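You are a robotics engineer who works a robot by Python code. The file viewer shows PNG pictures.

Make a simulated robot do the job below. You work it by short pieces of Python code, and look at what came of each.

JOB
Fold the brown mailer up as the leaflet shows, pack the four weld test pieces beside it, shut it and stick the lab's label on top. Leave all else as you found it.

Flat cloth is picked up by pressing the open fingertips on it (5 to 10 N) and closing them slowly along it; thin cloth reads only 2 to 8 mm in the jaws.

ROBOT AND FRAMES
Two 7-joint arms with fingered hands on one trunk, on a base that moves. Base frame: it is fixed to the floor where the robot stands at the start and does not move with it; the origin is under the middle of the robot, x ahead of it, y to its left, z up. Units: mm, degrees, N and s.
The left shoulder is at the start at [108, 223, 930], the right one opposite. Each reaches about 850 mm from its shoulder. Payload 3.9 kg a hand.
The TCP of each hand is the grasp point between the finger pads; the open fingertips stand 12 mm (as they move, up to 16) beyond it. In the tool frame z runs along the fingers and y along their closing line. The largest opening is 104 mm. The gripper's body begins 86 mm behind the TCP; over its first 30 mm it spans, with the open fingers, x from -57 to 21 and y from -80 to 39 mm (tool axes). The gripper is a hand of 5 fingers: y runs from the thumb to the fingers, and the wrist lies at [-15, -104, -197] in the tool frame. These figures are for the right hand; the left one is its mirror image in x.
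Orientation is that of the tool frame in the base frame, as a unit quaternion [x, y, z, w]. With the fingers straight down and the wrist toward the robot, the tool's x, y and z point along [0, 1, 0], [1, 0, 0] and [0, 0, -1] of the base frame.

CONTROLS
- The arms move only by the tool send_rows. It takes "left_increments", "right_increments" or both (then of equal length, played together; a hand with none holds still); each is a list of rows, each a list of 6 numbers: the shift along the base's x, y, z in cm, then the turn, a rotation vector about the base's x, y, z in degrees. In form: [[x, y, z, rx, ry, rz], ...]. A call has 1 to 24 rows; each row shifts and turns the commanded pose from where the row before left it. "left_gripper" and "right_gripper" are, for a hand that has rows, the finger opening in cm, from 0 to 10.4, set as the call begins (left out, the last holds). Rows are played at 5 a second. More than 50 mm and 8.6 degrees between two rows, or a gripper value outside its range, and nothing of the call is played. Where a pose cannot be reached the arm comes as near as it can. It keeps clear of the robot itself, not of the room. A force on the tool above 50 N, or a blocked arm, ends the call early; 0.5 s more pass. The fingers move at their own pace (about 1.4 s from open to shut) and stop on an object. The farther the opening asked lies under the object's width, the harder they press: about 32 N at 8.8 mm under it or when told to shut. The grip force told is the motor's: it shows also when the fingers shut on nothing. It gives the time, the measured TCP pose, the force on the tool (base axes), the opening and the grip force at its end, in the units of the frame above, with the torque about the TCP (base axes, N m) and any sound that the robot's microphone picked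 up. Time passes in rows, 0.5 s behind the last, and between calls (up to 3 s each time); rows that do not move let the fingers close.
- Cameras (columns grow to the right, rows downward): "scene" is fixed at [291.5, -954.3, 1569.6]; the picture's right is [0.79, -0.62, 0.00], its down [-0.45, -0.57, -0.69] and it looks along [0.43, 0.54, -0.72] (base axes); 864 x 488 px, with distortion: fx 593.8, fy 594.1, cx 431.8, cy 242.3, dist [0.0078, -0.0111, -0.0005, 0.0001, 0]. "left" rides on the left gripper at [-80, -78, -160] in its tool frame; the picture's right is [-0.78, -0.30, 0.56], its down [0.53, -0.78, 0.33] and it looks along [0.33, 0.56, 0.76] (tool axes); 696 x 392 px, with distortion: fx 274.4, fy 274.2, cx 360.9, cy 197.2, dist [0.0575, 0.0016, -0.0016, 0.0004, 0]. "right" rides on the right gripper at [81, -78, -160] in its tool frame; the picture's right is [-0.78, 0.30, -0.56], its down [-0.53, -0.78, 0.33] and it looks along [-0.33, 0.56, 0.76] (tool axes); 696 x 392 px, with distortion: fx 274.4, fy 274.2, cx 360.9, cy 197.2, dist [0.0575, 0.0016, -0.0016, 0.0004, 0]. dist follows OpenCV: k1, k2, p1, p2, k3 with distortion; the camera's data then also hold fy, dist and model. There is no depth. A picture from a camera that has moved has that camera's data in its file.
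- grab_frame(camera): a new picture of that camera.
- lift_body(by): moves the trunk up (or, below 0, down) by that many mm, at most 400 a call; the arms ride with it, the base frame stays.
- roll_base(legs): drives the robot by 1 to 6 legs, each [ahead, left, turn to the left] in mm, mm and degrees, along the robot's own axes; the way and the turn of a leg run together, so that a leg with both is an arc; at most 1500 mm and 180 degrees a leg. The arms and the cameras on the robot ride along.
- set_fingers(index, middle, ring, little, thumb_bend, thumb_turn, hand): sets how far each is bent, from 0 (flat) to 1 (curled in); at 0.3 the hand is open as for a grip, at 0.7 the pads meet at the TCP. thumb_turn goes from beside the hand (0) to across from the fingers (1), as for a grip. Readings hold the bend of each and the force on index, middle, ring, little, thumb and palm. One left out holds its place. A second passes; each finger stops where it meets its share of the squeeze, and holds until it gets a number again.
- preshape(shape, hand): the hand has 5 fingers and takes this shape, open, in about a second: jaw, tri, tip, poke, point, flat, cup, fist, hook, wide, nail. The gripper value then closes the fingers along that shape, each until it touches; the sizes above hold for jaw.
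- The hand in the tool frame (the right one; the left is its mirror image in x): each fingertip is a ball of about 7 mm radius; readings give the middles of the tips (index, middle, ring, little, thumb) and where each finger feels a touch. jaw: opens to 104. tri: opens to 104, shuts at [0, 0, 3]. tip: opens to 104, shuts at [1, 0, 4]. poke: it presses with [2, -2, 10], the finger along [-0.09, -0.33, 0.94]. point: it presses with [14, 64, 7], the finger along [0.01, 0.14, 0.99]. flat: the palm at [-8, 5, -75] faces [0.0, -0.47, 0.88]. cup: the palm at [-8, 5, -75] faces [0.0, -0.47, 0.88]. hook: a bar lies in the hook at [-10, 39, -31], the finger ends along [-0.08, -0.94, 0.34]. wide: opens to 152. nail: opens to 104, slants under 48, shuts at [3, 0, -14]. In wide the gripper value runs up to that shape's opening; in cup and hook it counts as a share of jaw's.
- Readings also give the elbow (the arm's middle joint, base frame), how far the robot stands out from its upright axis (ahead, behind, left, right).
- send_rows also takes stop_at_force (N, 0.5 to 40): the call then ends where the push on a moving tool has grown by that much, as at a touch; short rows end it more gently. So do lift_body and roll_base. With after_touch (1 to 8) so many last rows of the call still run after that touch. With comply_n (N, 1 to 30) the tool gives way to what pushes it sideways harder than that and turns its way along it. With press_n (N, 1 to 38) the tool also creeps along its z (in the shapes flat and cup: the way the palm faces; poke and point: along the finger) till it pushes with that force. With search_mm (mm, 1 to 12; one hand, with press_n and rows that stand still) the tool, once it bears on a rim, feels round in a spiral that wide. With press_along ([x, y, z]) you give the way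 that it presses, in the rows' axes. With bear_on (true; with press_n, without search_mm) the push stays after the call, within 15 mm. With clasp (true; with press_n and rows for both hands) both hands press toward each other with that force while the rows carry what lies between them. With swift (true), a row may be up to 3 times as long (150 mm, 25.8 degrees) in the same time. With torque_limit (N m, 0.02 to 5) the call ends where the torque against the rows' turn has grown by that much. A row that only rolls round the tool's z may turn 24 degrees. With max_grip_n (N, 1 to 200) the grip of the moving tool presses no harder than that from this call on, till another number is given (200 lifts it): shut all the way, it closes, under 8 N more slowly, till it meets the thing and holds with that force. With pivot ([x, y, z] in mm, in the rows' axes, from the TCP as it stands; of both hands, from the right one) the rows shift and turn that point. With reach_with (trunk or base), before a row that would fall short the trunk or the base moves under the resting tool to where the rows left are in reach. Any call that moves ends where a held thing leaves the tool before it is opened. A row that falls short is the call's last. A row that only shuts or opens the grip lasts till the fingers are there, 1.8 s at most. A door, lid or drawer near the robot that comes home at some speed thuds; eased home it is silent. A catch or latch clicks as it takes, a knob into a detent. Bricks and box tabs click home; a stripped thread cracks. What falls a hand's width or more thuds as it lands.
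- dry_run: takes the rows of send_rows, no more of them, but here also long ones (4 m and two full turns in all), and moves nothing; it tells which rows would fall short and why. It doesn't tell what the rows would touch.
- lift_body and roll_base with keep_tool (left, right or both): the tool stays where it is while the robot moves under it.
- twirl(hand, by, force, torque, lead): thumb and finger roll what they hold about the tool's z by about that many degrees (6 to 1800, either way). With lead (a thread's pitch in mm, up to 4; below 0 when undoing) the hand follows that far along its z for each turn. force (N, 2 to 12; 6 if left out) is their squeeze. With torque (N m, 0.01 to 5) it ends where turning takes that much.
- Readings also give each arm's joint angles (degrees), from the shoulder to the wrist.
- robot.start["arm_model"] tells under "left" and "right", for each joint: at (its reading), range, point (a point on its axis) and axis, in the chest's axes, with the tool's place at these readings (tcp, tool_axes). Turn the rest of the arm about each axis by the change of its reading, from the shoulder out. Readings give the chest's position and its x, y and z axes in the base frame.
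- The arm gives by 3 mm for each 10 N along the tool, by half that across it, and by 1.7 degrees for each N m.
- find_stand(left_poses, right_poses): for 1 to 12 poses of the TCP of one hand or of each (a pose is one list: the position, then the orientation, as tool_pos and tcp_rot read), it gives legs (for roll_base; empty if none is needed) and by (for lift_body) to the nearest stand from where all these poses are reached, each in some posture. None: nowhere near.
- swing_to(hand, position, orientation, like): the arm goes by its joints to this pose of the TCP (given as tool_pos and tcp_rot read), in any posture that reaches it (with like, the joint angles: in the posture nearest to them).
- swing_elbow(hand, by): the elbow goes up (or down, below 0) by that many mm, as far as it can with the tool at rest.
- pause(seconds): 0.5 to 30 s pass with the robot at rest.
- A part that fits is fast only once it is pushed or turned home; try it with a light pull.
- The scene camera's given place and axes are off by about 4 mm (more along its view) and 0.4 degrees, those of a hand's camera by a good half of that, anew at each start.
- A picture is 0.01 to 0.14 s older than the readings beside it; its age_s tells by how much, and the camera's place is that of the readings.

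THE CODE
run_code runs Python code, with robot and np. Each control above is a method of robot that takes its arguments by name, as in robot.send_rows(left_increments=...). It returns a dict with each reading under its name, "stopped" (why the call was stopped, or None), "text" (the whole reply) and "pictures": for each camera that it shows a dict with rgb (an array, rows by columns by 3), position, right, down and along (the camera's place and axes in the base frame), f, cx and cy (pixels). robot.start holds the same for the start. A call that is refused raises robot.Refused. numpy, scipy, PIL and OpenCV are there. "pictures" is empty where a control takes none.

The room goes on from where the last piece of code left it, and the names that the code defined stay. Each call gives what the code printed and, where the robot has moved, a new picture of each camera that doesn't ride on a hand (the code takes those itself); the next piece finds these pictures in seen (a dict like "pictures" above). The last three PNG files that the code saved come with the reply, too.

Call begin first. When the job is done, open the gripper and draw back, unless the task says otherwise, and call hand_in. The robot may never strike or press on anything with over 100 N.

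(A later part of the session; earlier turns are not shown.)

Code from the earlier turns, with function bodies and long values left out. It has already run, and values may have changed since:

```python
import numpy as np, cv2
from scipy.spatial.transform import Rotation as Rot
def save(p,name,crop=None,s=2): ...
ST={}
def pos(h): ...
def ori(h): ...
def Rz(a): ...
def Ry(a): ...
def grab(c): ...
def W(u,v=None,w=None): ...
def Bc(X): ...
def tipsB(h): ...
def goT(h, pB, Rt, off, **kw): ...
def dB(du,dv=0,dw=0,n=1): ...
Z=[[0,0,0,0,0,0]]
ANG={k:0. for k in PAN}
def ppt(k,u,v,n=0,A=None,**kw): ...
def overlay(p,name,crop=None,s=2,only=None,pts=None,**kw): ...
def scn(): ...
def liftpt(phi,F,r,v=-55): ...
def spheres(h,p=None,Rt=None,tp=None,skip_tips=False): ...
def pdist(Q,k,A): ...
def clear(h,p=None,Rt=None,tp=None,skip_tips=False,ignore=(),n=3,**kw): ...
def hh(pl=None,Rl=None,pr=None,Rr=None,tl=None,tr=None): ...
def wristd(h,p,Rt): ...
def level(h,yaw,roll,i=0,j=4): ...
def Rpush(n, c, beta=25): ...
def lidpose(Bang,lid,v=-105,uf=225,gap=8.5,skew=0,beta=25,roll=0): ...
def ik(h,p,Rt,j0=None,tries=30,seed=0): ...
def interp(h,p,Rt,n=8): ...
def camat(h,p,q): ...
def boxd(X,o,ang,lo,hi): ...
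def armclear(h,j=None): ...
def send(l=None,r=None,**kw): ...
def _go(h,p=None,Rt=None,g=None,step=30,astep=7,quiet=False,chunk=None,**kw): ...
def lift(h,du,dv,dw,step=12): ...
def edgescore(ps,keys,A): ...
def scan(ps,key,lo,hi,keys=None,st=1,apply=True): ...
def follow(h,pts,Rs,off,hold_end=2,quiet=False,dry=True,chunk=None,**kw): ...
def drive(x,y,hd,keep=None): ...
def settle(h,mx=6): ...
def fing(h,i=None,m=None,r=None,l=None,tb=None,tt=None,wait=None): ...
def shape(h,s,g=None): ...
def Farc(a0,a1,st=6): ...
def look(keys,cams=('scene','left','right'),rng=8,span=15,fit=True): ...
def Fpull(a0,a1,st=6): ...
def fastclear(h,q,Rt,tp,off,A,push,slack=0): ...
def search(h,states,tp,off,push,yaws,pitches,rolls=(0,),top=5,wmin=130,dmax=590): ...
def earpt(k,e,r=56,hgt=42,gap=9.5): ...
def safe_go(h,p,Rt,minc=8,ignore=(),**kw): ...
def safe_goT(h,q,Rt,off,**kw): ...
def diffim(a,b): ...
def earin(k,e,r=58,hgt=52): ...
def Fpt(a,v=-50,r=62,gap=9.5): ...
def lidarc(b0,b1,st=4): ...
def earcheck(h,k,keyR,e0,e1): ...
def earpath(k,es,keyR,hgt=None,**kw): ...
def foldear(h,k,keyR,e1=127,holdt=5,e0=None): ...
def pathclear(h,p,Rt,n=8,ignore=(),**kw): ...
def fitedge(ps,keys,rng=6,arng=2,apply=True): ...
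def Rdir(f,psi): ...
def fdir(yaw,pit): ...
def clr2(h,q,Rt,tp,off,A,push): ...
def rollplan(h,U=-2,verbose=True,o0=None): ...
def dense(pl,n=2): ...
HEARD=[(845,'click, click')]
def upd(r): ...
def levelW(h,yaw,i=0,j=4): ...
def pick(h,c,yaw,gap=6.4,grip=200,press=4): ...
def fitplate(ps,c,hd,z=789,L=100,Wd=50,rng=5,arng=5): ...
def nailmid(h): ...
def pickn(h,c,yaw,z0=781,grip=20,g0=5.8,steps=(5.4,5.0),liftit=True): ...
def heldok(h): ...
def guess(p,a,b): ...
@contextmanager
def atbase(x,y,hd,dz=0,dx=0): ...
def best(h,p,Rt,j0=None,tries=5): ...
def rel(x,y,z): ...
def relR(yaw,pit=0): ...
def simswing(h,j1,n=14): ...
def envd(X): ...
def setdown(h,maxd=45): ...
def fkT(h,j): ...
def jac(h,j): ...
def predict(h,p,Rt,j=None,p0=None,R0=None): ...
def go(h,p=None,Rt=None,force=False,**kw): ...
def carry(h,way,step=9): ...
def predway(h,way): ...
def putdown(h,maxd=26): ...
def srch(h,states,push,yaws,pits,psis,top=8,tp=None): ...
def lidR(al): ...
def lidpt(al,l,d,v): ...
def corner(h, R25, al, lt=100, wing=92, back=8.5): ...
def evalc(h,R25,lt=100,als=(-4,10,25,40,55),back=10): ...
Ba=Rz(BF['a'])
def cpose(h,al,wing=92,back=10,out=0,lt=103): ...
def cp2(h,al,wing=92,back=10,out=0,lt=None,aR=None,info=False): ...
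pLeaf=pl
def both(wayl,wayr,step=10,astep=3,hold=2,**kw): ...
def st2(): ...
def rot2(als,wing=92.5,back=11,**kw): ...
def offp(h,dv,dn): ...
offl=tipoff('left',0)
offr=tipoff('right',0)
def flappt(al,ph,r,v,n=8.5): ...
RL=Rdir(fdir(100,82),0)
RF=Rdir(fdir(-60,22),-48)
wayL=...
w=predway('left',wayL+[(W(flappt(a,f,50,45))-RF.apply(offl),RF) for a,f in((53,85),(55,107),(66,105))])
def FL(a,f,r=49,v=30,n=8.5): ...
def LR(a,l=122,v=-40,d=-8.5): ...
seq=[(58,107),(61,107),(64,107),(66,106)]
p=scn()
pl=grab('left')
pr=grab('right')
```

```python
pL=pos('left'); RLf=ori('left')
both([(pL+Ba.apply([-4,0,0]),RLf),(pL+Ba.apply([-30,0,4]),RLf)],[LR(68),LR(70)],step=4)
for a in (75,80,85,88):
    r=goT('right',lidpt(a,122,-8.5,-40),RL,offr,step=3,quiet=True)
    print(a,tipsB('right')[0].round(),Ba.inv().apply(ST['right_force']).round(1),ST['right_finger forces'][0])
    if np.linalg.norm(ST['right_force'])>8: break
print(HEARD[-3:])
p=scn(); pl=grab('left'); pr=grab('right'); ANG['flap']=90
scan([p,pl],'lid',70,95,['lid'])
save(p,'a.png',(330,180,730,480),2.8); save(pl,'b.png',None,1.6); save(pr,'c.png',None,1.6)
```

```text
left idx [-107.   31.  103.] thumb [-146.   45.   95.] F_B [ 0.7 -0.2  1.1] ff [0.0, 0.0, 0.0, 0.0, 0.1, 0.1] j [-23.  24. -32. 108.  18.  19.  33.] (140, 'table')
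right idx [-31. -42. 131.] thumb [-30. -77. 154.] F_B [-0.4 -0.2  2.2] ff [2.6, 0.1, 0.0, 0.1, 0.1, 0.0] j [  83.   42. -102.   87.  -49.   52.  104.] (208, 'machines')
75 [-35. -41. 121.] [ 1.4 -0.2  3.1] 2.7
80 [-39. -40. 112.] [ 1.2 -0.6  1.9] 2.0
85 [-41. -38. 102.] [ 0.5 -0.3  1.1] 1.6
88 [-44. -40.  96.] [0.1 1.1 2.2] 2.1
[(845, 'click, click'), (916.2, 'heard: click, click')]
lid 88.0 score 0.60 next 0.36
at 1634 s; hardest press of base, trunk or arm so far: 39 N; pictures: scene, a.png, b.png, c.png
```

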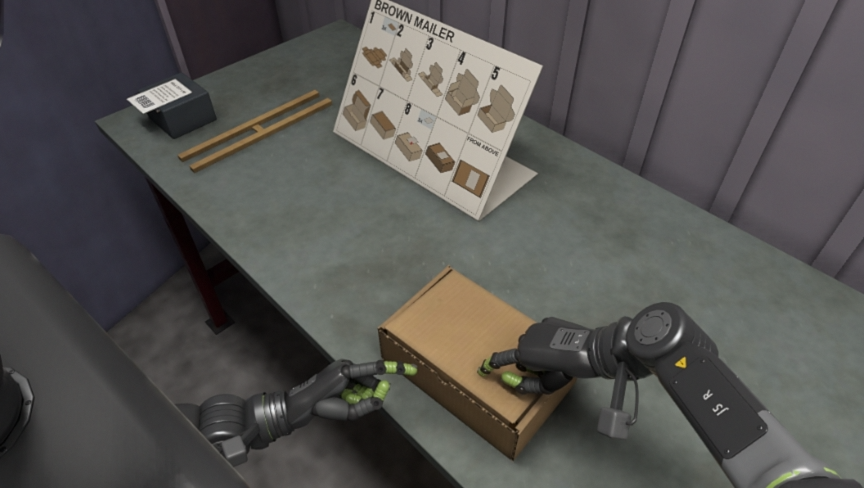

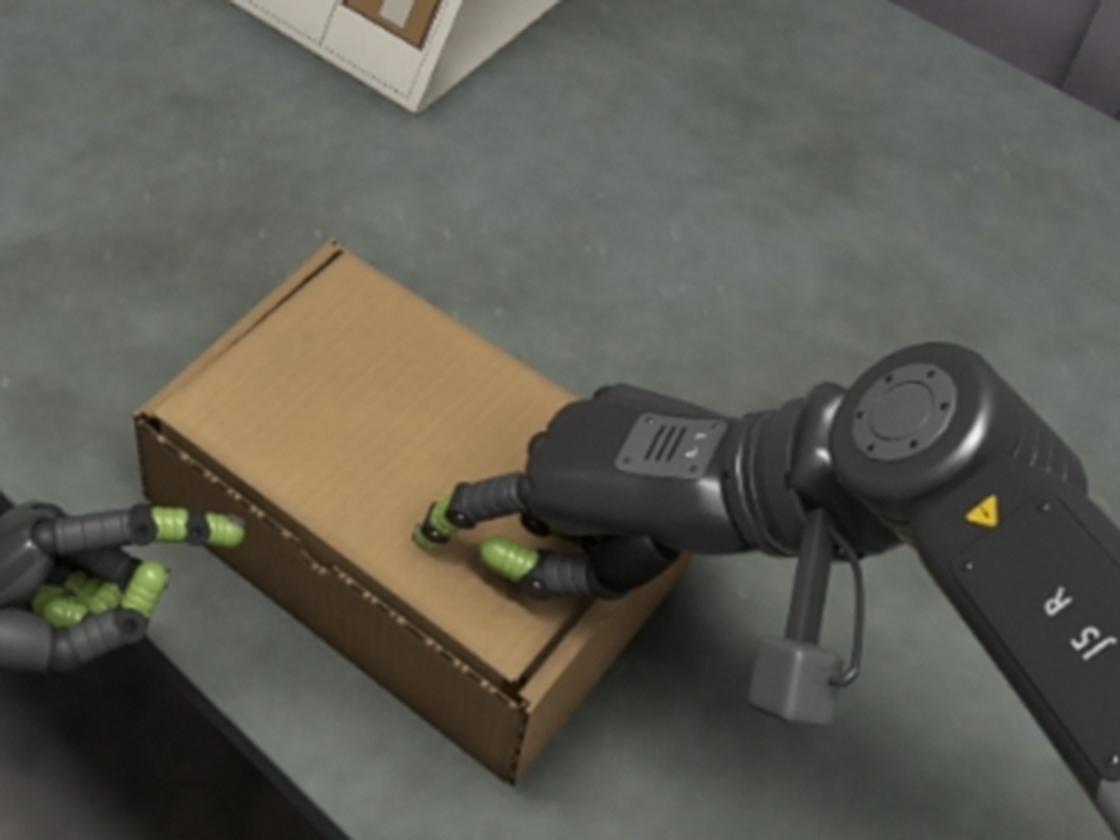

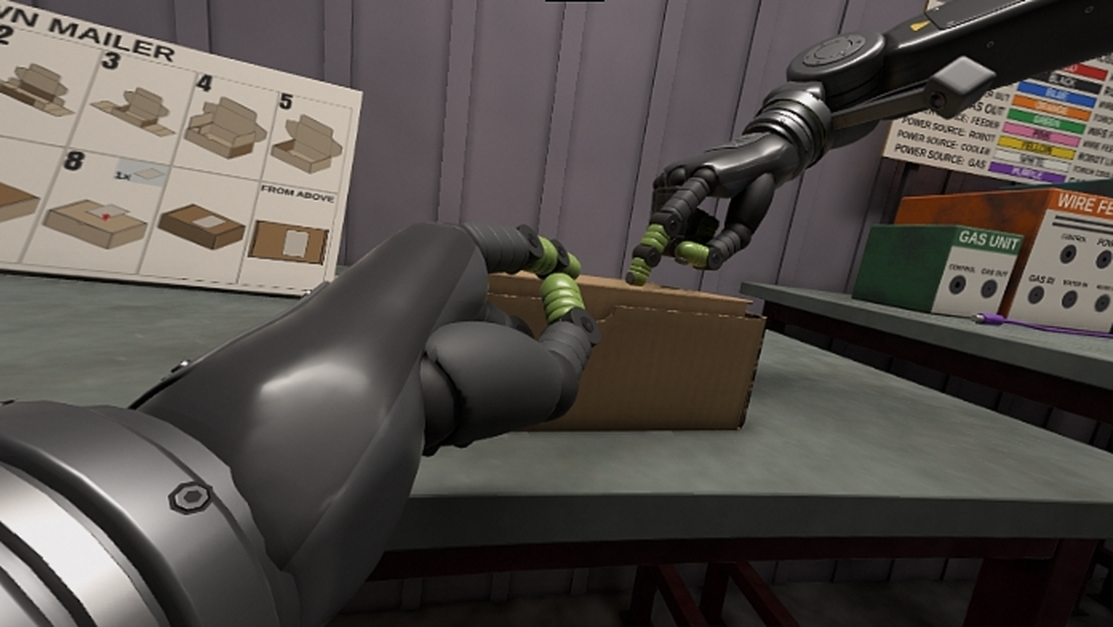

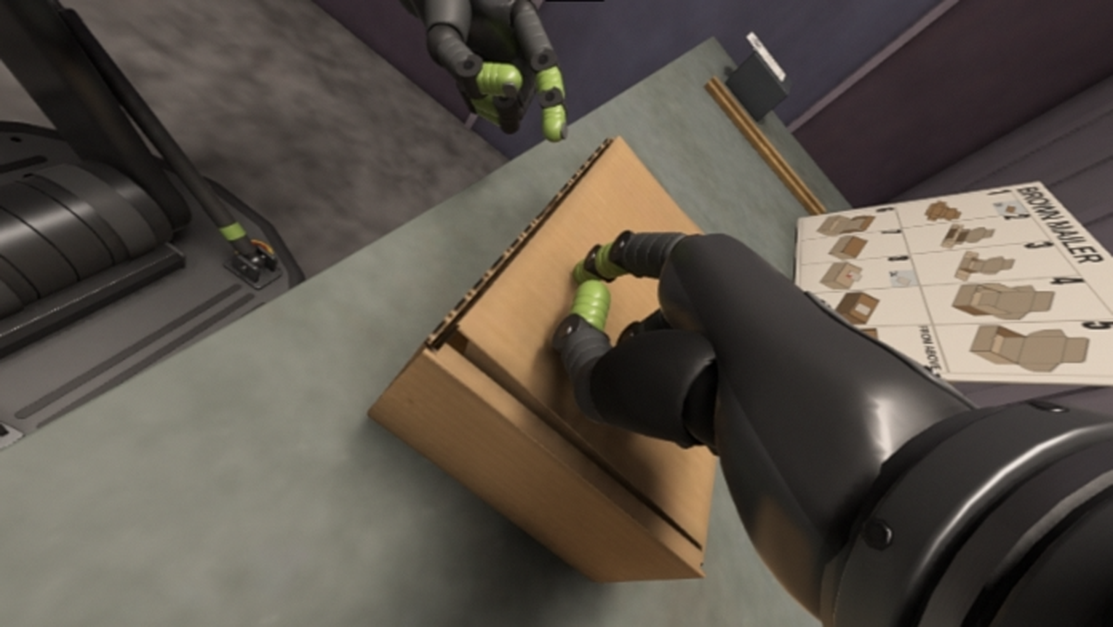

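```python
for i in range(9):
    r=send(r=dB(0,0,-1.5,1)+Z*2,quiet=True)
    F=np.array(r.get('right_mean force',r['right_force']))
    print(i,tipsB('right')[0].round(1),Bc(pos('right')).round(1),F.round(1),r['right_finger forces'][0],r.get('heard'))
    if F[2]>6 or r['right_finger forces'][0]>6.5: break
print(HEARD[-2:])
p=scn(); pl=grab('left'); pr=grab('right')
scan([p,pl],'lid',80,98,['lid'],st=.5)
save(p,'a.png',(330,180,730,480),2.8); save(pl,'b.png',None,1.6); save(pr,'c.png',None,1.6)
```

```text
0 [-42.8 -40.3  91.8] [-18.2 -98.8  83.6] [-0.   0.4  1.4] 1.2 None
1 [-43.5 -39.9  93.1] [-18.3 -99.5  84. ] [0.1 0.5 1.7] 1.8 None
2 [-43.3 -41.2  91. ] [ -19.5 -100.6   82.3] [ 0.  -0.4  1.6] 1.5 None
3 [-42.9 -42.   89.7] [ -18.7 -100.8   80.1] [0.2 0.8 1.5] 1.6 None
4 [-44.5 -41.9  88.2] [-19.9 -99.5  79.2] [0.2 0.9 1.6] 1.6 None
5 [-43.5 -41.7  86.3] [-18.8 -99.3  77.3] [0.  0.  1.6] 1.4 None
6 [-43.7 -43.   84.2] [ -19.  -100.6   75.2] [-0.5  0.2  1.8] 1.8 None
7 [-43.6 -42.3  84.9] [ -18.9 -100.9   75. ] [ 0.1 -0.6  3.2] 2.5 None
8 [-43.7 -39.5  85.5] [-19.6 -98.3  75. ] [ 0.1 -1.5  4.2] 4.5 None
[(845, 'click, click'), (916.2, 'heard: click, click')]
lid 92.5 score 0.58 next 0.42
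at 1641 s; hardest press of base, trunk or arm so far: 39 N; pictures: scene, a.png, b.png, c.png
```

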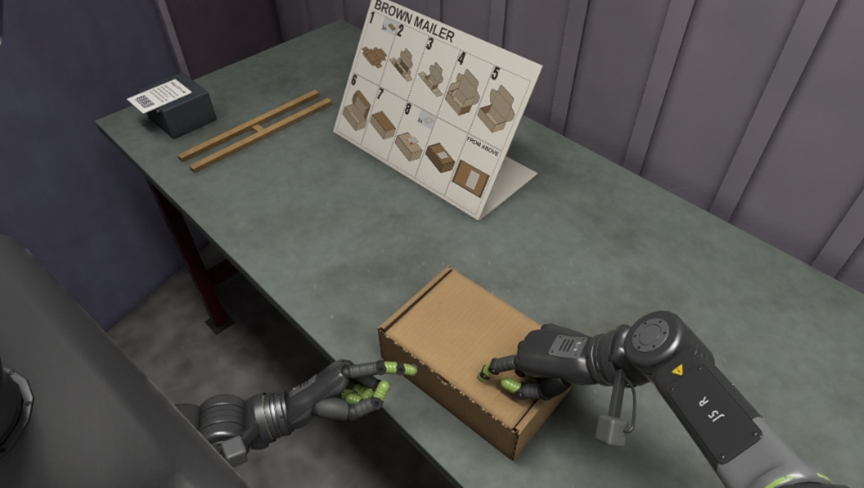

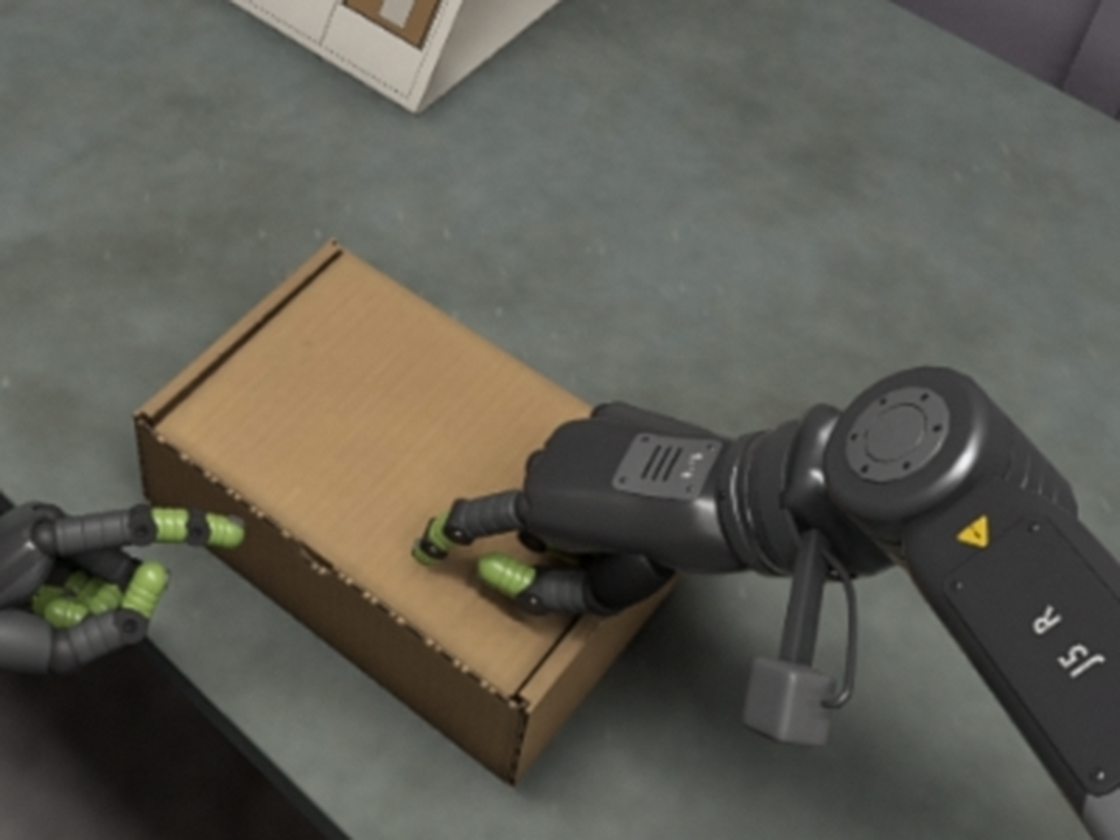

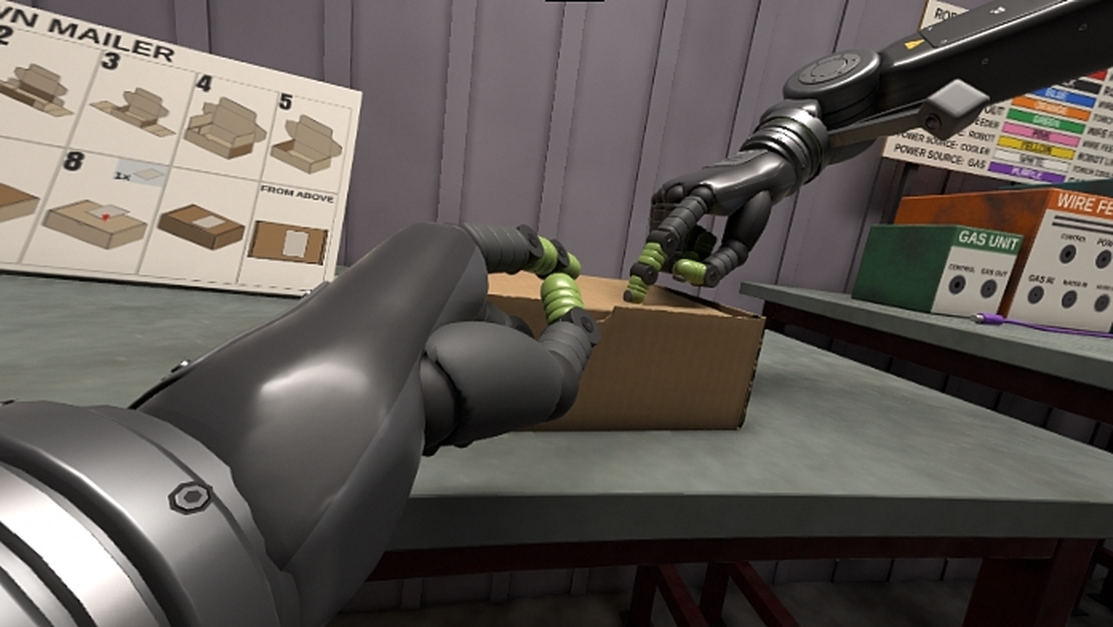

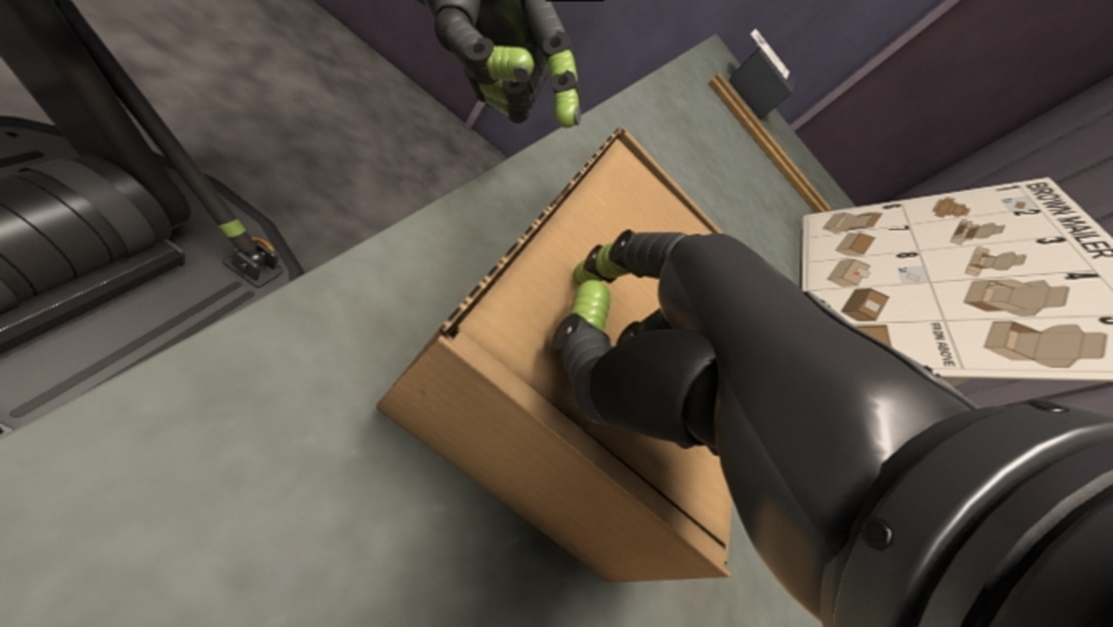

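```python
upd(robot.pause(seconds=20)); print(ST['right_mean force'],ST['right_finger forces'])
save(pLeaf,'a.png',(40,90,210,230),6.5)
pl=grab('left'); save(pl,'b.png',(10,70,230,190),5.5)
```

```text
[0.14, -0.33, 5.45] [5.9, 0.0, 0.0, 0.0, 0.1, 0.1]
at 1661 s; hardest press of base, trunk or arm so far: 39 N; pictures: scene, a.png, b.png
```

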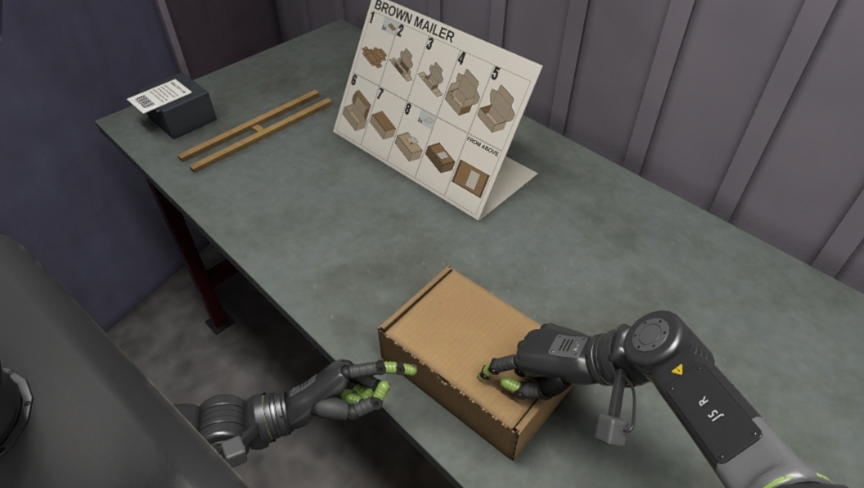

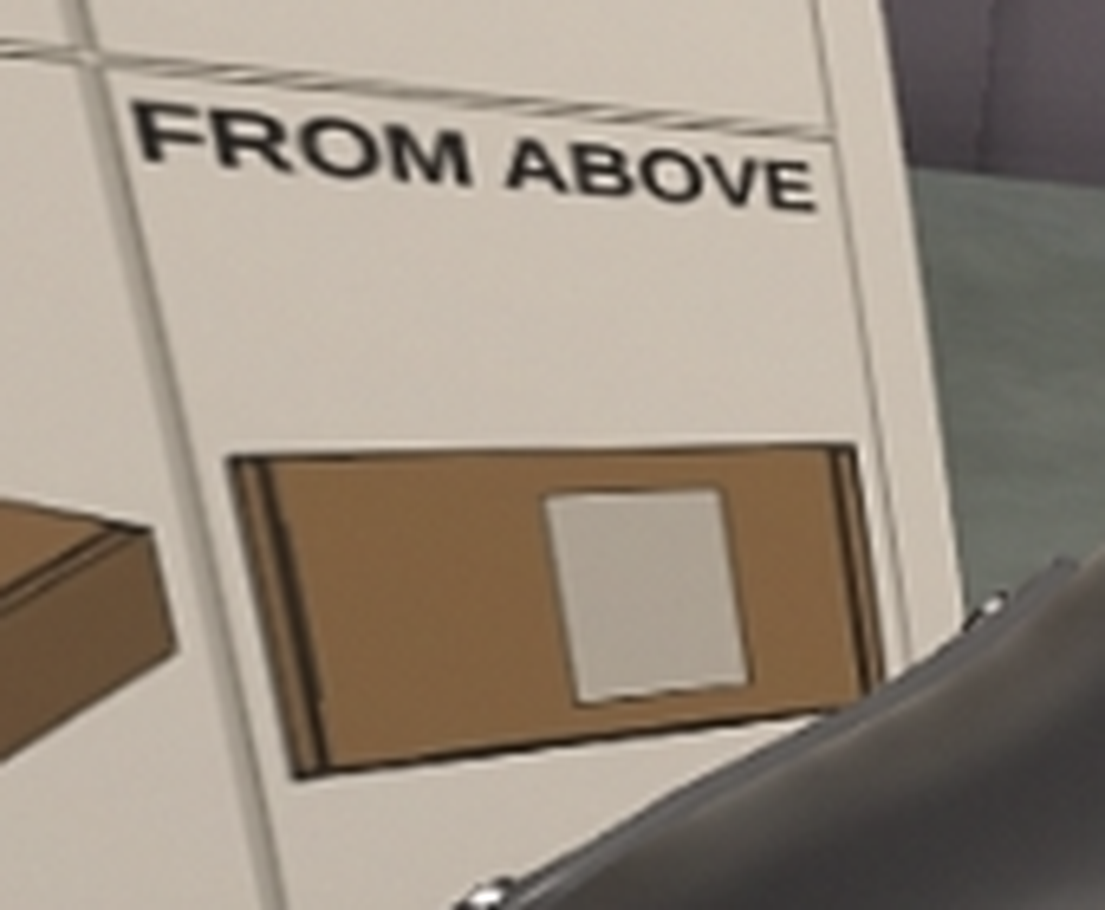

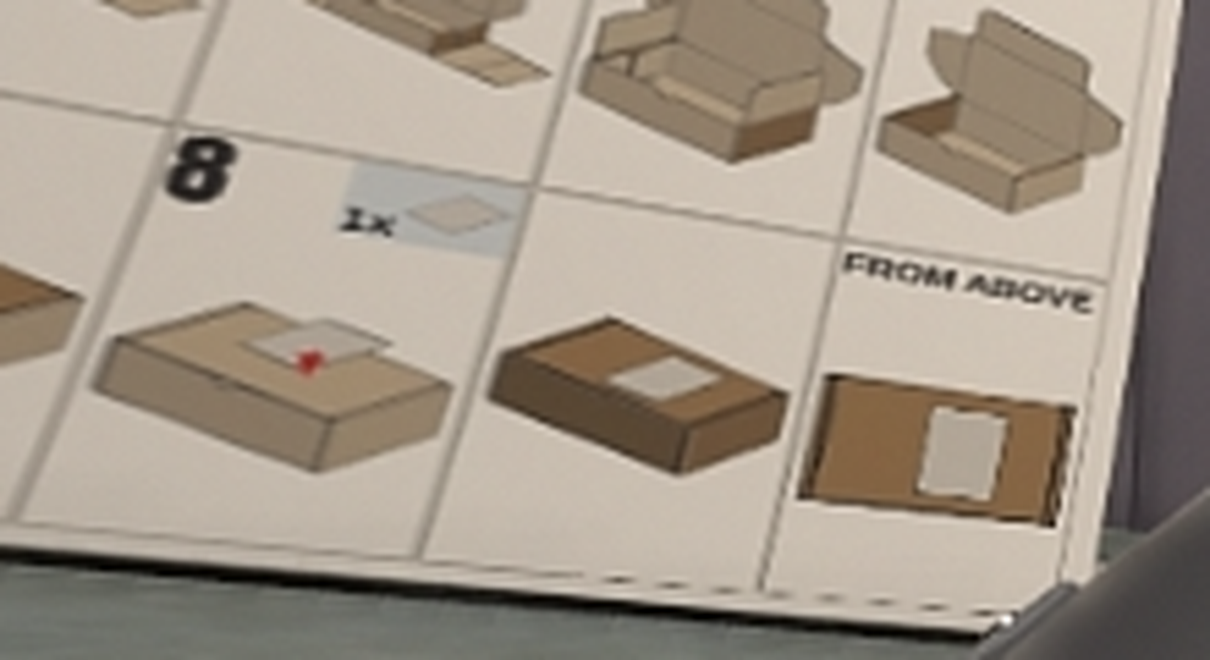

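```python
import cv2
def hom(bx,lb):
    Hm=cv2.getPerspectiveTransform(np.float32(bx),np.float32([[80.5,125],[80.5,-125],[-80.5,-125],[-80.5,125]])); q=cv2.perspectiveTransform(np.float32([lb]),Hm)[0]; print(q.round(1).tolist(),q.mean(0))
hom([(828,375),(1077,407),(1053,525),(799,496)],[(932,408),(1006,416),(993,500),(917,492)])
hom([(227,455),(855,444),(893,704),(293,780)],[(542,495),(720,488),(750,685),(578,706)])
send(r=dB(0,0,10,10)+dB(0,0,25,5)+Z*2,quiet=True); st2()
def lidang():
    p=scn(); pl=grab('left'); pr=grab('right'); scan([p,pl,pr],'lid',70,98,['lid'],st=.5); return p,pl,pr
p,pl,pr=lidang(); upd(robot.pause(seconds=15)); p,pl,pr=lidang()
save(p,'a.png',(330,180,730,480),2.8); save(pl,'b.png',None,1.6); save(pr,'c.png',None,1.6)
```

```text
[[54.5, 18.100000381469727], [56.29999923706055, -56.0], [-56.79999923706055, -60.79999923706055], [-57.900001525878906, 14.399999618530273]] [ -1.  -21.1]
[[56.20000076293945, 17.0], [56.70000076293945, -58.0], [-58.70000076293945, -57.400001525878906], [-59.70000076293945, 17.399999618530273]] [ -1.4 -20.2]
left idx [-107.   30.  103.] thumb [-146.   45.   95.] F_B [-0.2 -0.3  0.2] ff [0.0, 0.0, 0.1, 0.0, 0.1, 0.0] j [-23.  24. -32. 108.  18.  19.  33.] (140, 'table')
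right idx [-44. -41. 116.] thumb [-41. -78. 139.] F_B [ 0.5 -0.2 -0.4] ff [0.0, 0.1, 0.1, 0.0, 0.0, 0.1] j [  82.   42. -104.   88.  -50.   50.  104.] (209, 'machines')
lid 91.5 score 0.61 next 0.46
lid 91.5 score 0.61 next 0.46
at 1680 s; hardest press of base, trunk or arm so far: 39 N; pictures: scene, a.png, b.png, c.png
```

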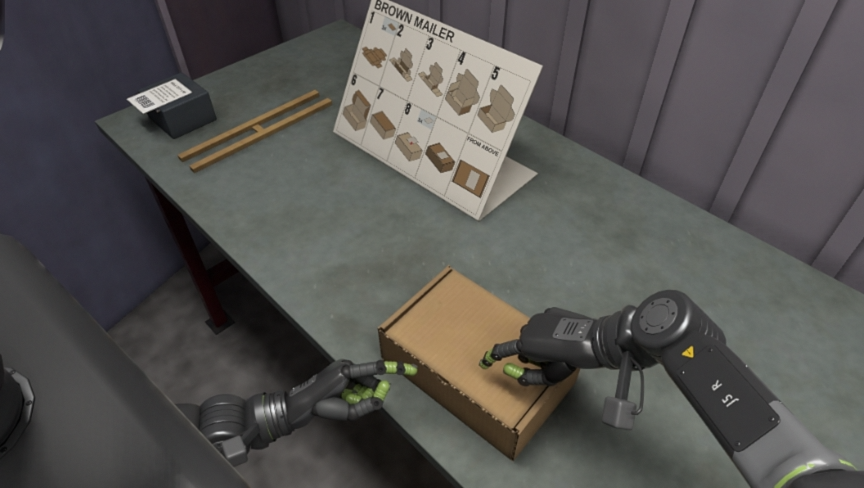

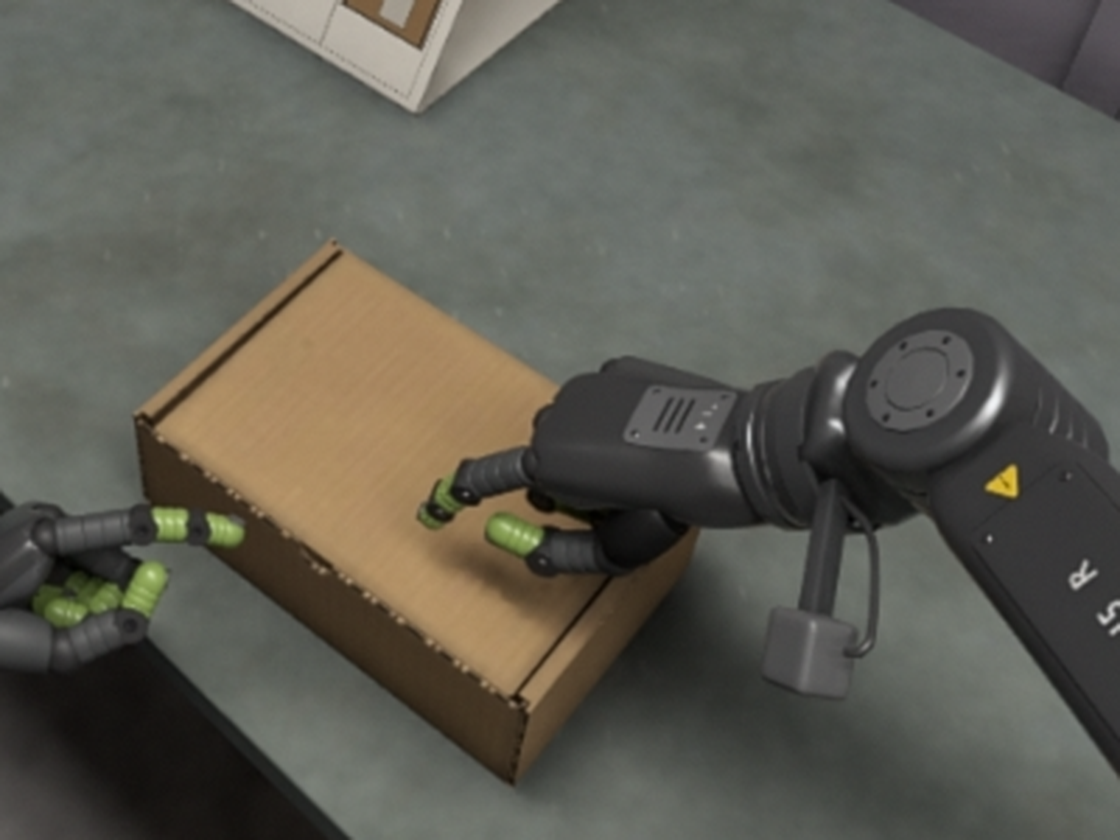

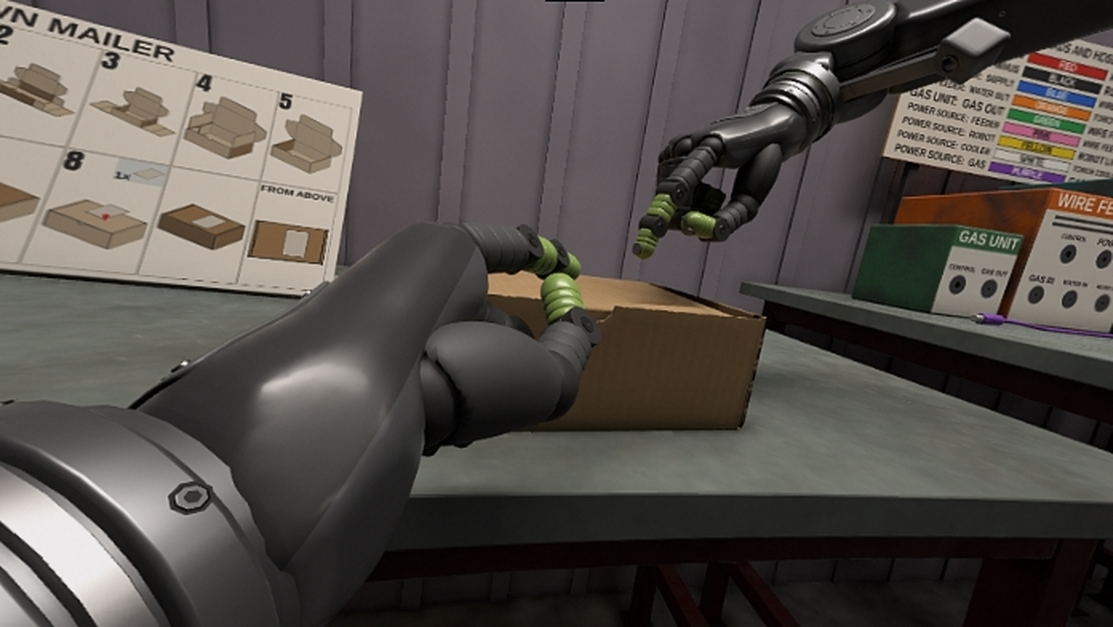

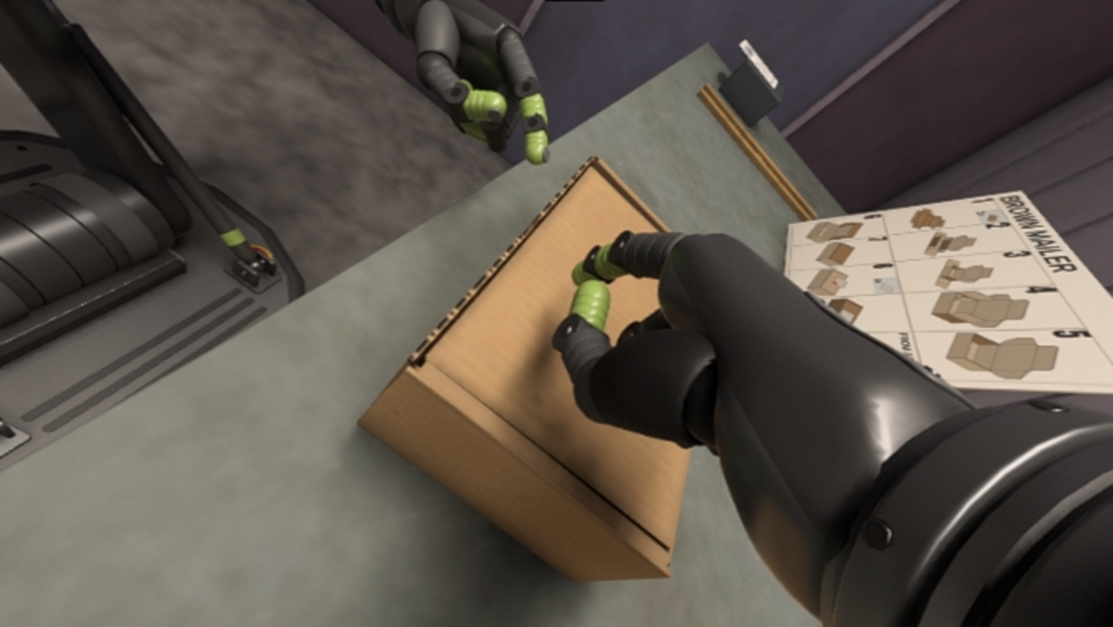

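```python
p=scn(); save(p,'a.png',(100,50,250,160),7)
```

```text
at 1680 s; hardest press of base, trunk or arm so far: 39 N; pictures: a.png
```

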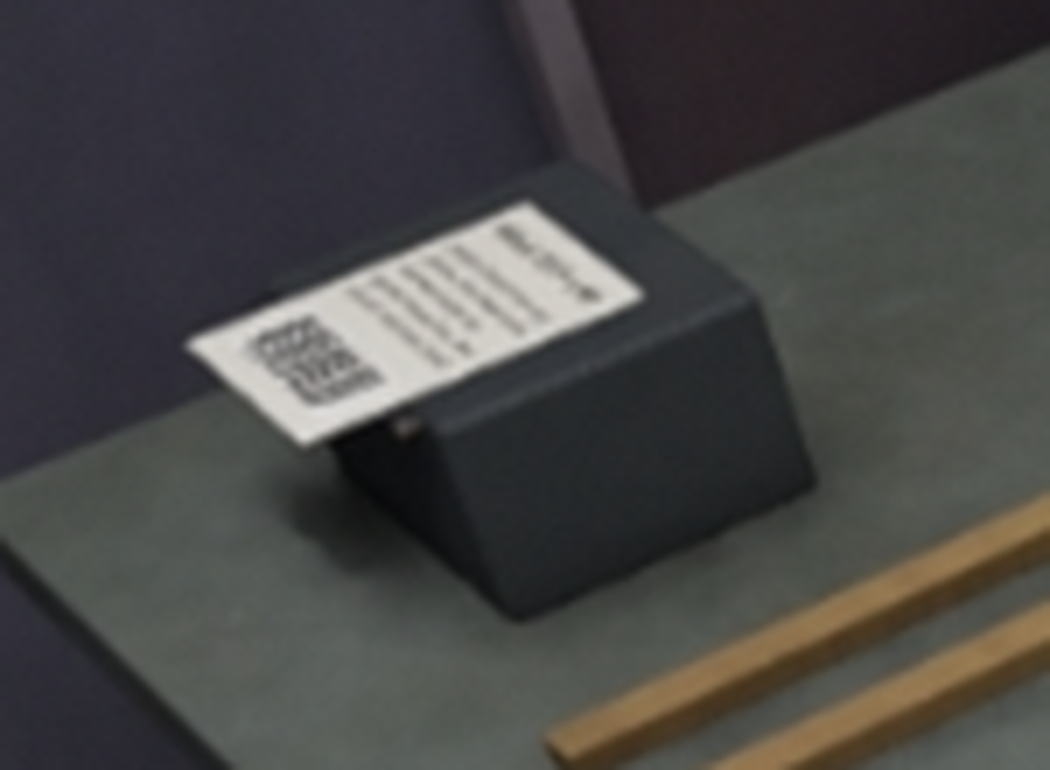

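```python
def Rlab(hd,dl,p0=0,tilt=0):
    # label axis heading hd (world), tool yawed dl from it, own pitch p0; all tilted nose-down by tilt about the label's cross axis
    return Rz(hd)*Ry(tilt)*Rz(dl)*Ry(p0)*Rot.from_matrix(np.array([[0,1,0],[0,0,1],[1,0,0.]]).T)
print(Rlab(6,0).as_matrix().round(2))
Pp=np.array([474,291,853.])
j0=[-20,25,-30,110,20,15,35]
for bs in((60,0,10),(100,0,10),(60,-40,20),(20,40,10)):
  for dz in(0,-150):
    with atbase(*bs,dz=dz,dx=0 if dz==0 else 20):
        for dl in(20,35,50):
            print(bs,dz,dl,best('right',Pp,Rlab(6,dl,8),j0,tries=3))
print('place')
for dz in (0,-150):
  for bu in(-455,-520):
    b=W([bu,0,0])
    with atbase(b[0],b[1],11.4,dz=dz):
        for dl in(20,35,50): print(bu,dz,dl,best('right',W([-42,-20,112]),Rlab(11.3,dl,8,17),j0,tries=3))
```

```text
[[-0.1  0.   1. ]
 [ 1.   0.   0.1]
 [ 0.   1.   0. ]]
(60, 0, 10) 0 20 (622, [(0, [27, -23, -77, 27, 66, 76, -40], [215.0, -49.0, 953.0], (56, 'table'))])
(60, 0, 10) 0 35 (606, [(10, [26, -13, -72, 40, 51, 63, -29], [230.0, -99.0, 934.0], (29, 'table'))])
(60, 0, 10) 0 50 (604, [(14, [27, -9, -66, 41, 31, 57, -8], [245.0, -120.0, 933.0], (-9, 'table'))])
(60, 0, 10) -150 20 (517, [(11, [20, -12, -67, 77, -109, -55, 105], [225.0, -110.0, 769.0], (59, 'table'))])
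(60, 0, 10) -150 35 (497, [(14, [13, -9, -54, 83, -131, -31, 128], [196.0, -131.0, 755.0], (29, 'table'))])
(60, 0, 10) -150 50 (494, [(17, [15, -6, -48, 84, 13, 21, -7], [210.0, -148.0, 754.0], (-12, 'table'))])
(100, 0, 10) 0 20 (611, [(3, [23, -20, -80, 36, 67, 77, -47], [239.0, -66.0, 938.0], (54, 'table'))])
(100, 0, 10) 0 35 (592, [(13, [24, -10, -79, 48, -121, -65, 143], [262.0, -115.0, 924.0], (27, 'table'))])
(100, 0, 10) 0 50 (588, [(14, [18, -9, -58, 50, 19, 52, -8], [243.0, -131.0, 913.0], (-7, 'table'))])
(100, 0, 10) -150 20 (506, [(12, [19, -11, -74, 81, -105, -60, 101], [260.0, -116.0, 765.0], (62, 'table'))])
(100, 0, 10) -150 35 (483, [(18, [15, -5, -64, 88, -117, -38, 116], [245.0, -149.0, 753.0], (26, 'table'))])
(100, 0, 10) -150 50 (476, [(22, [16, -1, -59, 90, -137, -24, 146], [260.0, -173.0, 753.0], (-8, 'table'))])
(60, -40, 20) 0 20 (631, [])
(60, -40, 20) 0 35 (611, [(8, [24, -15, -57, 36, 43, 63, -30], [237.0, -101.0, 934.0], (31, 'table'))])
(60, -40, 20) 0 50 (605, [(14, [26, -9, -57, 40, 30, 57, -12], [261.0, -129.0, 931.0], (-9, 'table'))])
(60, -40, 20) -150 20 (527, [(11, [23, -12, -63, 74, -107, -60, 103], [254.0, -115.0, 774.0], (56, 'table'))])
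(60, -40, 20) -150 35 (503, [(18, [20, -5, -57, 82, -114, -41, 116], [257.0, -153.0, 762.0], (26, 'table'))])
(60, -40, 20) -150 50 (495, [(18, [15, -5, -44, 84, 26, 22, -23], [238.0, -164.0, 754.0], (-11, 'table'))])
(20, 40, 10) 0 20 (610, [(8, [25, -15, -64, 37, 54, 69, -38], [182.0, -49.0, 935.0], (52, 'table'))])
(20, 40, 10) 0 35 (599, [(15, [24, -8, -61, 44, 39, 58, -22], [193.0, -87.0, 925.0], (32, 'table'))])
(20, 40, 10) 0 50 (603, [(18, [28, -5, -58, 42, 22, 56, 1], [214.0, -101.0, 931.0], (-15, 'table'))])
(20, 40, 10) -150 20 (502, [(14, [15, -9, -55, 82, -119, -43, 112], [165.0, -89.0, 757.0], (59, 'table'))])
(20, 40, 10) -150 35 (488, [(20, [16, -3, -50, 86, -131, -28, 134], [177.0, -121.0, 754.0], (24, 'table'))])
(20, 40, 10) -150 50 (491, [(24, [19, 1, -48, 85, 18, 22, -4], [202.0, -144.0, 759.0], (-7, 'table'))])
place
-455 0 20 (408, [(37, [28, 34, -87, 107, -81, -66, 118], [404.0, -1060.0, 967.0], (82, 'table'))])
-455 0 35 (419, [(40, [-9, 17, -29, 104, 10, 17, 10], [224.0, -1012.0, 901.0], (52, 'table'))])
-455 0 50 (446, [(46, [1, 27, -36, 98, 4, 27, 32], [287.0, -1054.0, 919.0], (26, 'table'))])
-520 0 20 (443, [(46, [17, 27, -61, 98, -89, -44, 120], [296.0, -1045.0, 930.0], (78, 'table'))])
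-520 0 35 (457, [(42, [4, 19, -34, 95, 26, 18, 2], [232.0, -1020.0, 904.0], (54, 'table'))])
-520 0 50 (487, [(55, [22, 32, -57, 86, 36, 33, 14], [321.0, -1070.0, 954.0], (22, 'table'))])
-455 -150 20 (296, [(12, [-13, -3, -24, 132, -10, -17, 6], [176.0, -906.0, 744.0], (81, 'table'))])
-455 -150 35 (306, [(15, [-4, 17, -26, 129, -1, -12, 24], [251.0, -1008.0, 749.0], (50, 'table'))])
-455 -150 50 (337, [(21, [6, 32, -32, 123, -21, 1, 67], [315.0, -1076.0, 786.0], (24, 'table'))])
-520 -150 20 (343, [(22, [43, 36, -76, 122, -53, -60, 98], [397.0, -1073.0, 865.0], (82, 'table'))])
-520 -150 35 (357, [(25, [7, 16, -26, 119, 6, -11, 23], [247.0, -1006.0, 753.0], (55, 'table'))])
-520 -150 50 (390, [(33, [16, 30, -33, 111, -30, 4, 79], [301.0, -1065.0, 791.0], (21, 'table'))])
at 1680 s; hardest press of base, trunk or arm so far: 39 N; pictures: none, as the robot has not moved
```

```python
def bestl(p,Rt,j0=(-20,25,-30,110,20,15,35)):
    s=ik('left',np.array(p,float),Rt,np.array(j0,float),tries=1)
    if not s: return wristd('left',p,Rt),None
    return wristd('left',p,Rt),s[0][0],s[0][1].astype(int).tolist(),s[0][2].tolist(),armclear('left',s[0][1])
for bs in((20,0,6),(60,-40,6),(0,-80,6),(0,-60,15),(-40,0,6)):
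  for dz in(0,-130):
    with atbase(*bs,dz=dz,dx=0 if dz==0 else 20):
        for dl in(0,-15):
            print(bs,dz,dl,bestl(Pp,Rlab(6,dl,10)))
print('place')
for dz in (0,-130):
  for bu,bv in((-455,0),(-540,0),(-540,-80),(-500,-120)):
    b=W([bu,bv,0])
    with atbase(b[0],b[1],11.4,dz=dz):
        for dl in(0,-15): print(bu,bv,dz,dl,bestl(W([-42,-20,112]),Rlab(11.3,dl,10,15)))
```

```text
(20, 0, 6) 0 0 (503, 31, [-7, 8, -4, 82, 12, 44, -5], [-22.0, 268.0, 891.0], [(75, 'table'), (125, 'wallL')])
(20, 0, 6) 0 -15 (515, 44, [-4, 21, -12, 78, 12, 48, 10], [-10.0, 339.0, 907.0], [(63, 'wallL'), (66, 'table')])
(20, 0, 6) -130 0 (385, 32, [-14, 15, -5, 112, 37, 23, -27], [-41.0, 302.0, 773.0], [(78, 'table'), (83, 'wallL')])
(20, 0, 6) -130 -15 (400, 35, [-12, 31, -9, 109, 32, 28, -5], [-31.0, 390.0, 805.0], [(8, 'wallL'), (67, 'table')])
(60, -40, 6) 0 0 (491, 35, [-13, 12, 0, 85, 11, 46, 1], [-17.0, 247.0, 899.0], [(77, 'table'), (138, 'disp')])
(60, -40, 6) 0 -15 (507, 50, [-10, 27, -10, 80, 15, 52, 11], [-3.0, 327.0, 923.0], [(67, 'table'), (76, 'wallL')])
(60, -40, 6) -130 0 (370, 28, [-21, 25, -3, 116, 46, 30, -27], [-40.0, 314.0, 801.0], [(74, 'wallL'), (76, 'table')])
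(60, -40, 6) -130 -15 (391, 33, [-20, 42, -7, 111, 42, 36, -7], [-24.0, 396.0, 848.0], [(3, 'wallL'), (65, 'table')])
(0, -80, 6) 0 0 (529, 45, [-1, 22, -10, 74, 27, 48, -4], [-14.0, 264.0, 909.0], [(77, 'table'), (129, 'wallL')])
(0, -80, 6) 0 -15 (548, 53, [3, 30, -16, 67, 18, 54, 15], [3.0, 307.0, 930.0], [(67, 'table'), (96, 'wallL')])
(0, -80, 6) -130 0 (416, 39, [-10, 23, 0, 105, 35, 24, -14], [-42.0, 274.0, 786.0], [(78, 'table'), (114, 'wallL')])
(0, -80, 6) -130 -15 (440, 45, [-8, 42, -9, 99, 36, 34, 4], [-31.0, 362.0, 839.0], [(33, 'wallL'), (69, 'table')])
(0, -60, 15) 0 0 (544, 37, [7, 14, -15, 68, 16, 46, 0], [-16.0, 247.0, 900.0], [(76, 'table'), (137, 'disp')])
(0, -60, 15) 0 -15 (562, 44, [12, 21, -19, 61, 5, 52, 21], [-1.0, 289.0, 916.0], [(65, 'table'), (113, 'wallL')])
(0, -60, 15) -130 0 (434, 40, [-1, 17, -9, 101, 23, 21, -7], [-40.0, 259.0, 770.0], [(80, 'table'), (126, 'wallL')])
(0, -60, 15) -130 -15 (455, 49, [5, 33, -19, 95, 23, 29, 12], [-35.0, 346.0, 810.0], [(49, 'wallL'), (66, 'table')])
(-40, 0, 6) 0 0 (536, 33, [4, 10, -11, 71, 20, 45, -10], [-21.0, 285.0, 894.0], [(77, 'table'), (111, 'wallL')])
(-40, 0, 6) 0 -15 (548, 43, [7, 20, -17, 67, 14, 49, 9], [-9.0, 339.0, 910.0], [(64, 'wallL'), (69, 'table')])
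(-40, 0, 6) -130 0 (424, 31, [-3, 8, -3, 103, 21, 19, -14], [-41.0, 274.0, 760.0], [(76, 'table'), (114, 'wallL')])
(-40, 0, 6) -130 -15 (439, 45, [0, 27, -11, 99, 25, 25, 1], [-34.0, 375.0, 791.0], [(22, 'wallL'), (63, 'table')])
place
-455 0 0 0 (444, 8, [-19, -15, -29, 98, 37, 29, -62], [85.0, -594.0, 914.0], [(102, 'table'), (467, 'neigh')])
-455 0 0 -15 (425, 16, [-17, -7, -27, 103, 24, 17, -35], [82.0, -547.0, 901.0], [(96, 'table'), (487, 'leaflet')])
-540 0 0 0 (484, 0, [-7, -23, -18, 87, 26, 23, -51], [78.0, -633.0, 915.0], [(103, 'table'), (464, 'neigh')])
-540 0 0 -15 (469, 9, [-5, -14, -17, 91, -4, 13, -8], [75.0, -587.0, 899.0], [(94, 'table'), (485, 'leaflet')])
-540 -80 0 0 (452, 2, [-10, -21, -7, 96, -5, 15, -17], [76.0, -703.0, 912.0], [(102, 'table'), (467, 'neigh')])
-540 -80 0 -15 (445, 21, [-6, -2, -15, 98, 1, 10, -1], [73.0, -600.0, 888.0], [(97, 'table'), (488, 'leaflet')])
-500 -120 0 0 (417, 13, [-16, -10, -12, 105, 24, 15, -37], [73.0, -683.0, 901.0], [(103, 'table'), (465, 'cam')])
-500 -120 0 -15 (414, 27, [-13, 4, -14, 105, 5, 11, 0], [73.0, -603.0, 893.0], [(95, 'table'), (481, 'cam')])
-455 0 -130 0 (357, 1, [-21, -22, -35, 119, -103, -18, 66], [86.0, -634.0, 802.0], [(104, 'table'), (466, 'neigh')])
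-455 0 -130 -15 (332, 10, [-17, -13, -30, 124, -42, -11, 23], [93.0, -581.0, 778.0], [(96, 'table'), (487, 'leaflet')])
-540 0 -130 0 (406, 0, [-4, -23, -27, 107, -87, -20, 58], [91.0, -634.0, 786.0], [(101, 'table'), (464, 'neigh')])
-540 0 -130 -15 (387, 6, [-3, -17, -21, 112, -17, -11, 2], [92.0, -603.0, 774.0], [(95, 'table'), (487, 'leaflet')])
-540 -80 -130 0 (367, 4, [-6, -19, -17, 116, -50, -13, 25], [92.0, -693.0, 778.0], [(100, 'table'), (464, 'neigh')])
-540 -80 -130 -15 (358, 20, [-1, -3, -17, 118, -8, -15, 8], [98.0, -601.0, 758.0], [(94, 'table'), (485, 'leaflet')])
-500 -120 -130 0 (323, 11, [-13, -12, -16, 126, -41, -14, 22], [95.0, -695.0, 771.0], [(102, 'table'), (468, 'neigh')])
-500 -120 -130 -15 (318, 17, [-8, 4, -14, 127, -5, -15, 10], [98.0, -600.0, 759.0], [(96, 'table'), (485, 'leaflet')])
at 1680 s; hardest press of base, trunk or arm so far: 39 N; pictures: none, as the robot has not moved
```

```python
ANG['lid']=91.5; ANG['flap']=88; ANG['wL']=ANG['wR']=90
lift('right',0,0,70,step=15)
pr_=W([-70,-170,230]); predway('right',[(pr_,ori('right'))]); 
Rtr=Rlab(11.3,-10,10)
wayL=[(W([-140,90,150]),ori('left')),(W([-70,250,230]),Rtr)]
predway('left',wayL)
safe_go('right',pr_,ori('right'))
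for p_,R_ in wayL: safe_go('left',p_,R_)
shape('left','tri',4.0); st2()
print(ST['left_fingertips'],ST['left_bend'],ST['left_elbow'],ST['right_elbow'],ST['stands out'])
pl=grab('left'); save(pl,'b.png',None,1.6)
```

```text
(45, 3) (210, 'machines') [  96.   60. -101.  106.  -48.   60.  112.] [  476. -1152.  1230.] 415
(26, 4) (143, 'table') [-29.  34. -20. 128.  24.   7.  37.] [   8. -328.  967.] 315
(23, 4) (180, 'table') [-31.  17.   6. 127.   6.  21.  12.] [  -4. -416.  938.] 326
left idx [-64. 238. 259.] thumb [-73. 248. 204.] F_B [-0.4 -0.1  0.6] ff [0.1, 0.1, 0.0, 0.0, 0.1, 0.0] j [-30.  17.   6. 126.   7.  22.  12.] (176, 'table')
right idx [ -94. -107.  238.] thumb [ -91. -144.  261.] F_B [ 0.1 -0.2  0. ] ff [0.0, 0.1, 0.0, 0.0, 0.1, 0.0] j [  96.   60. -101.  105.  -48.   61.  112.] (218, 'machines')
[[-8.6, 27.5, 3.6], [9.1, 27.2, 3.6], [25.5, -7.3, -54.7], [35.8, -8.3, -61.8], [-0.2, -28.4, 3.2]] [0.54, 0.55, 0.95, 0.96, 0.55, 1.0] [1.8, -414.0, 936.0] [478.7, -1151.1, 1228.2] [476.0, 349.0, 381.0, 567.0]
at 1693 s; hardest press of base, trunk or arm so far: 39 N; pictures: scene, b.png
```

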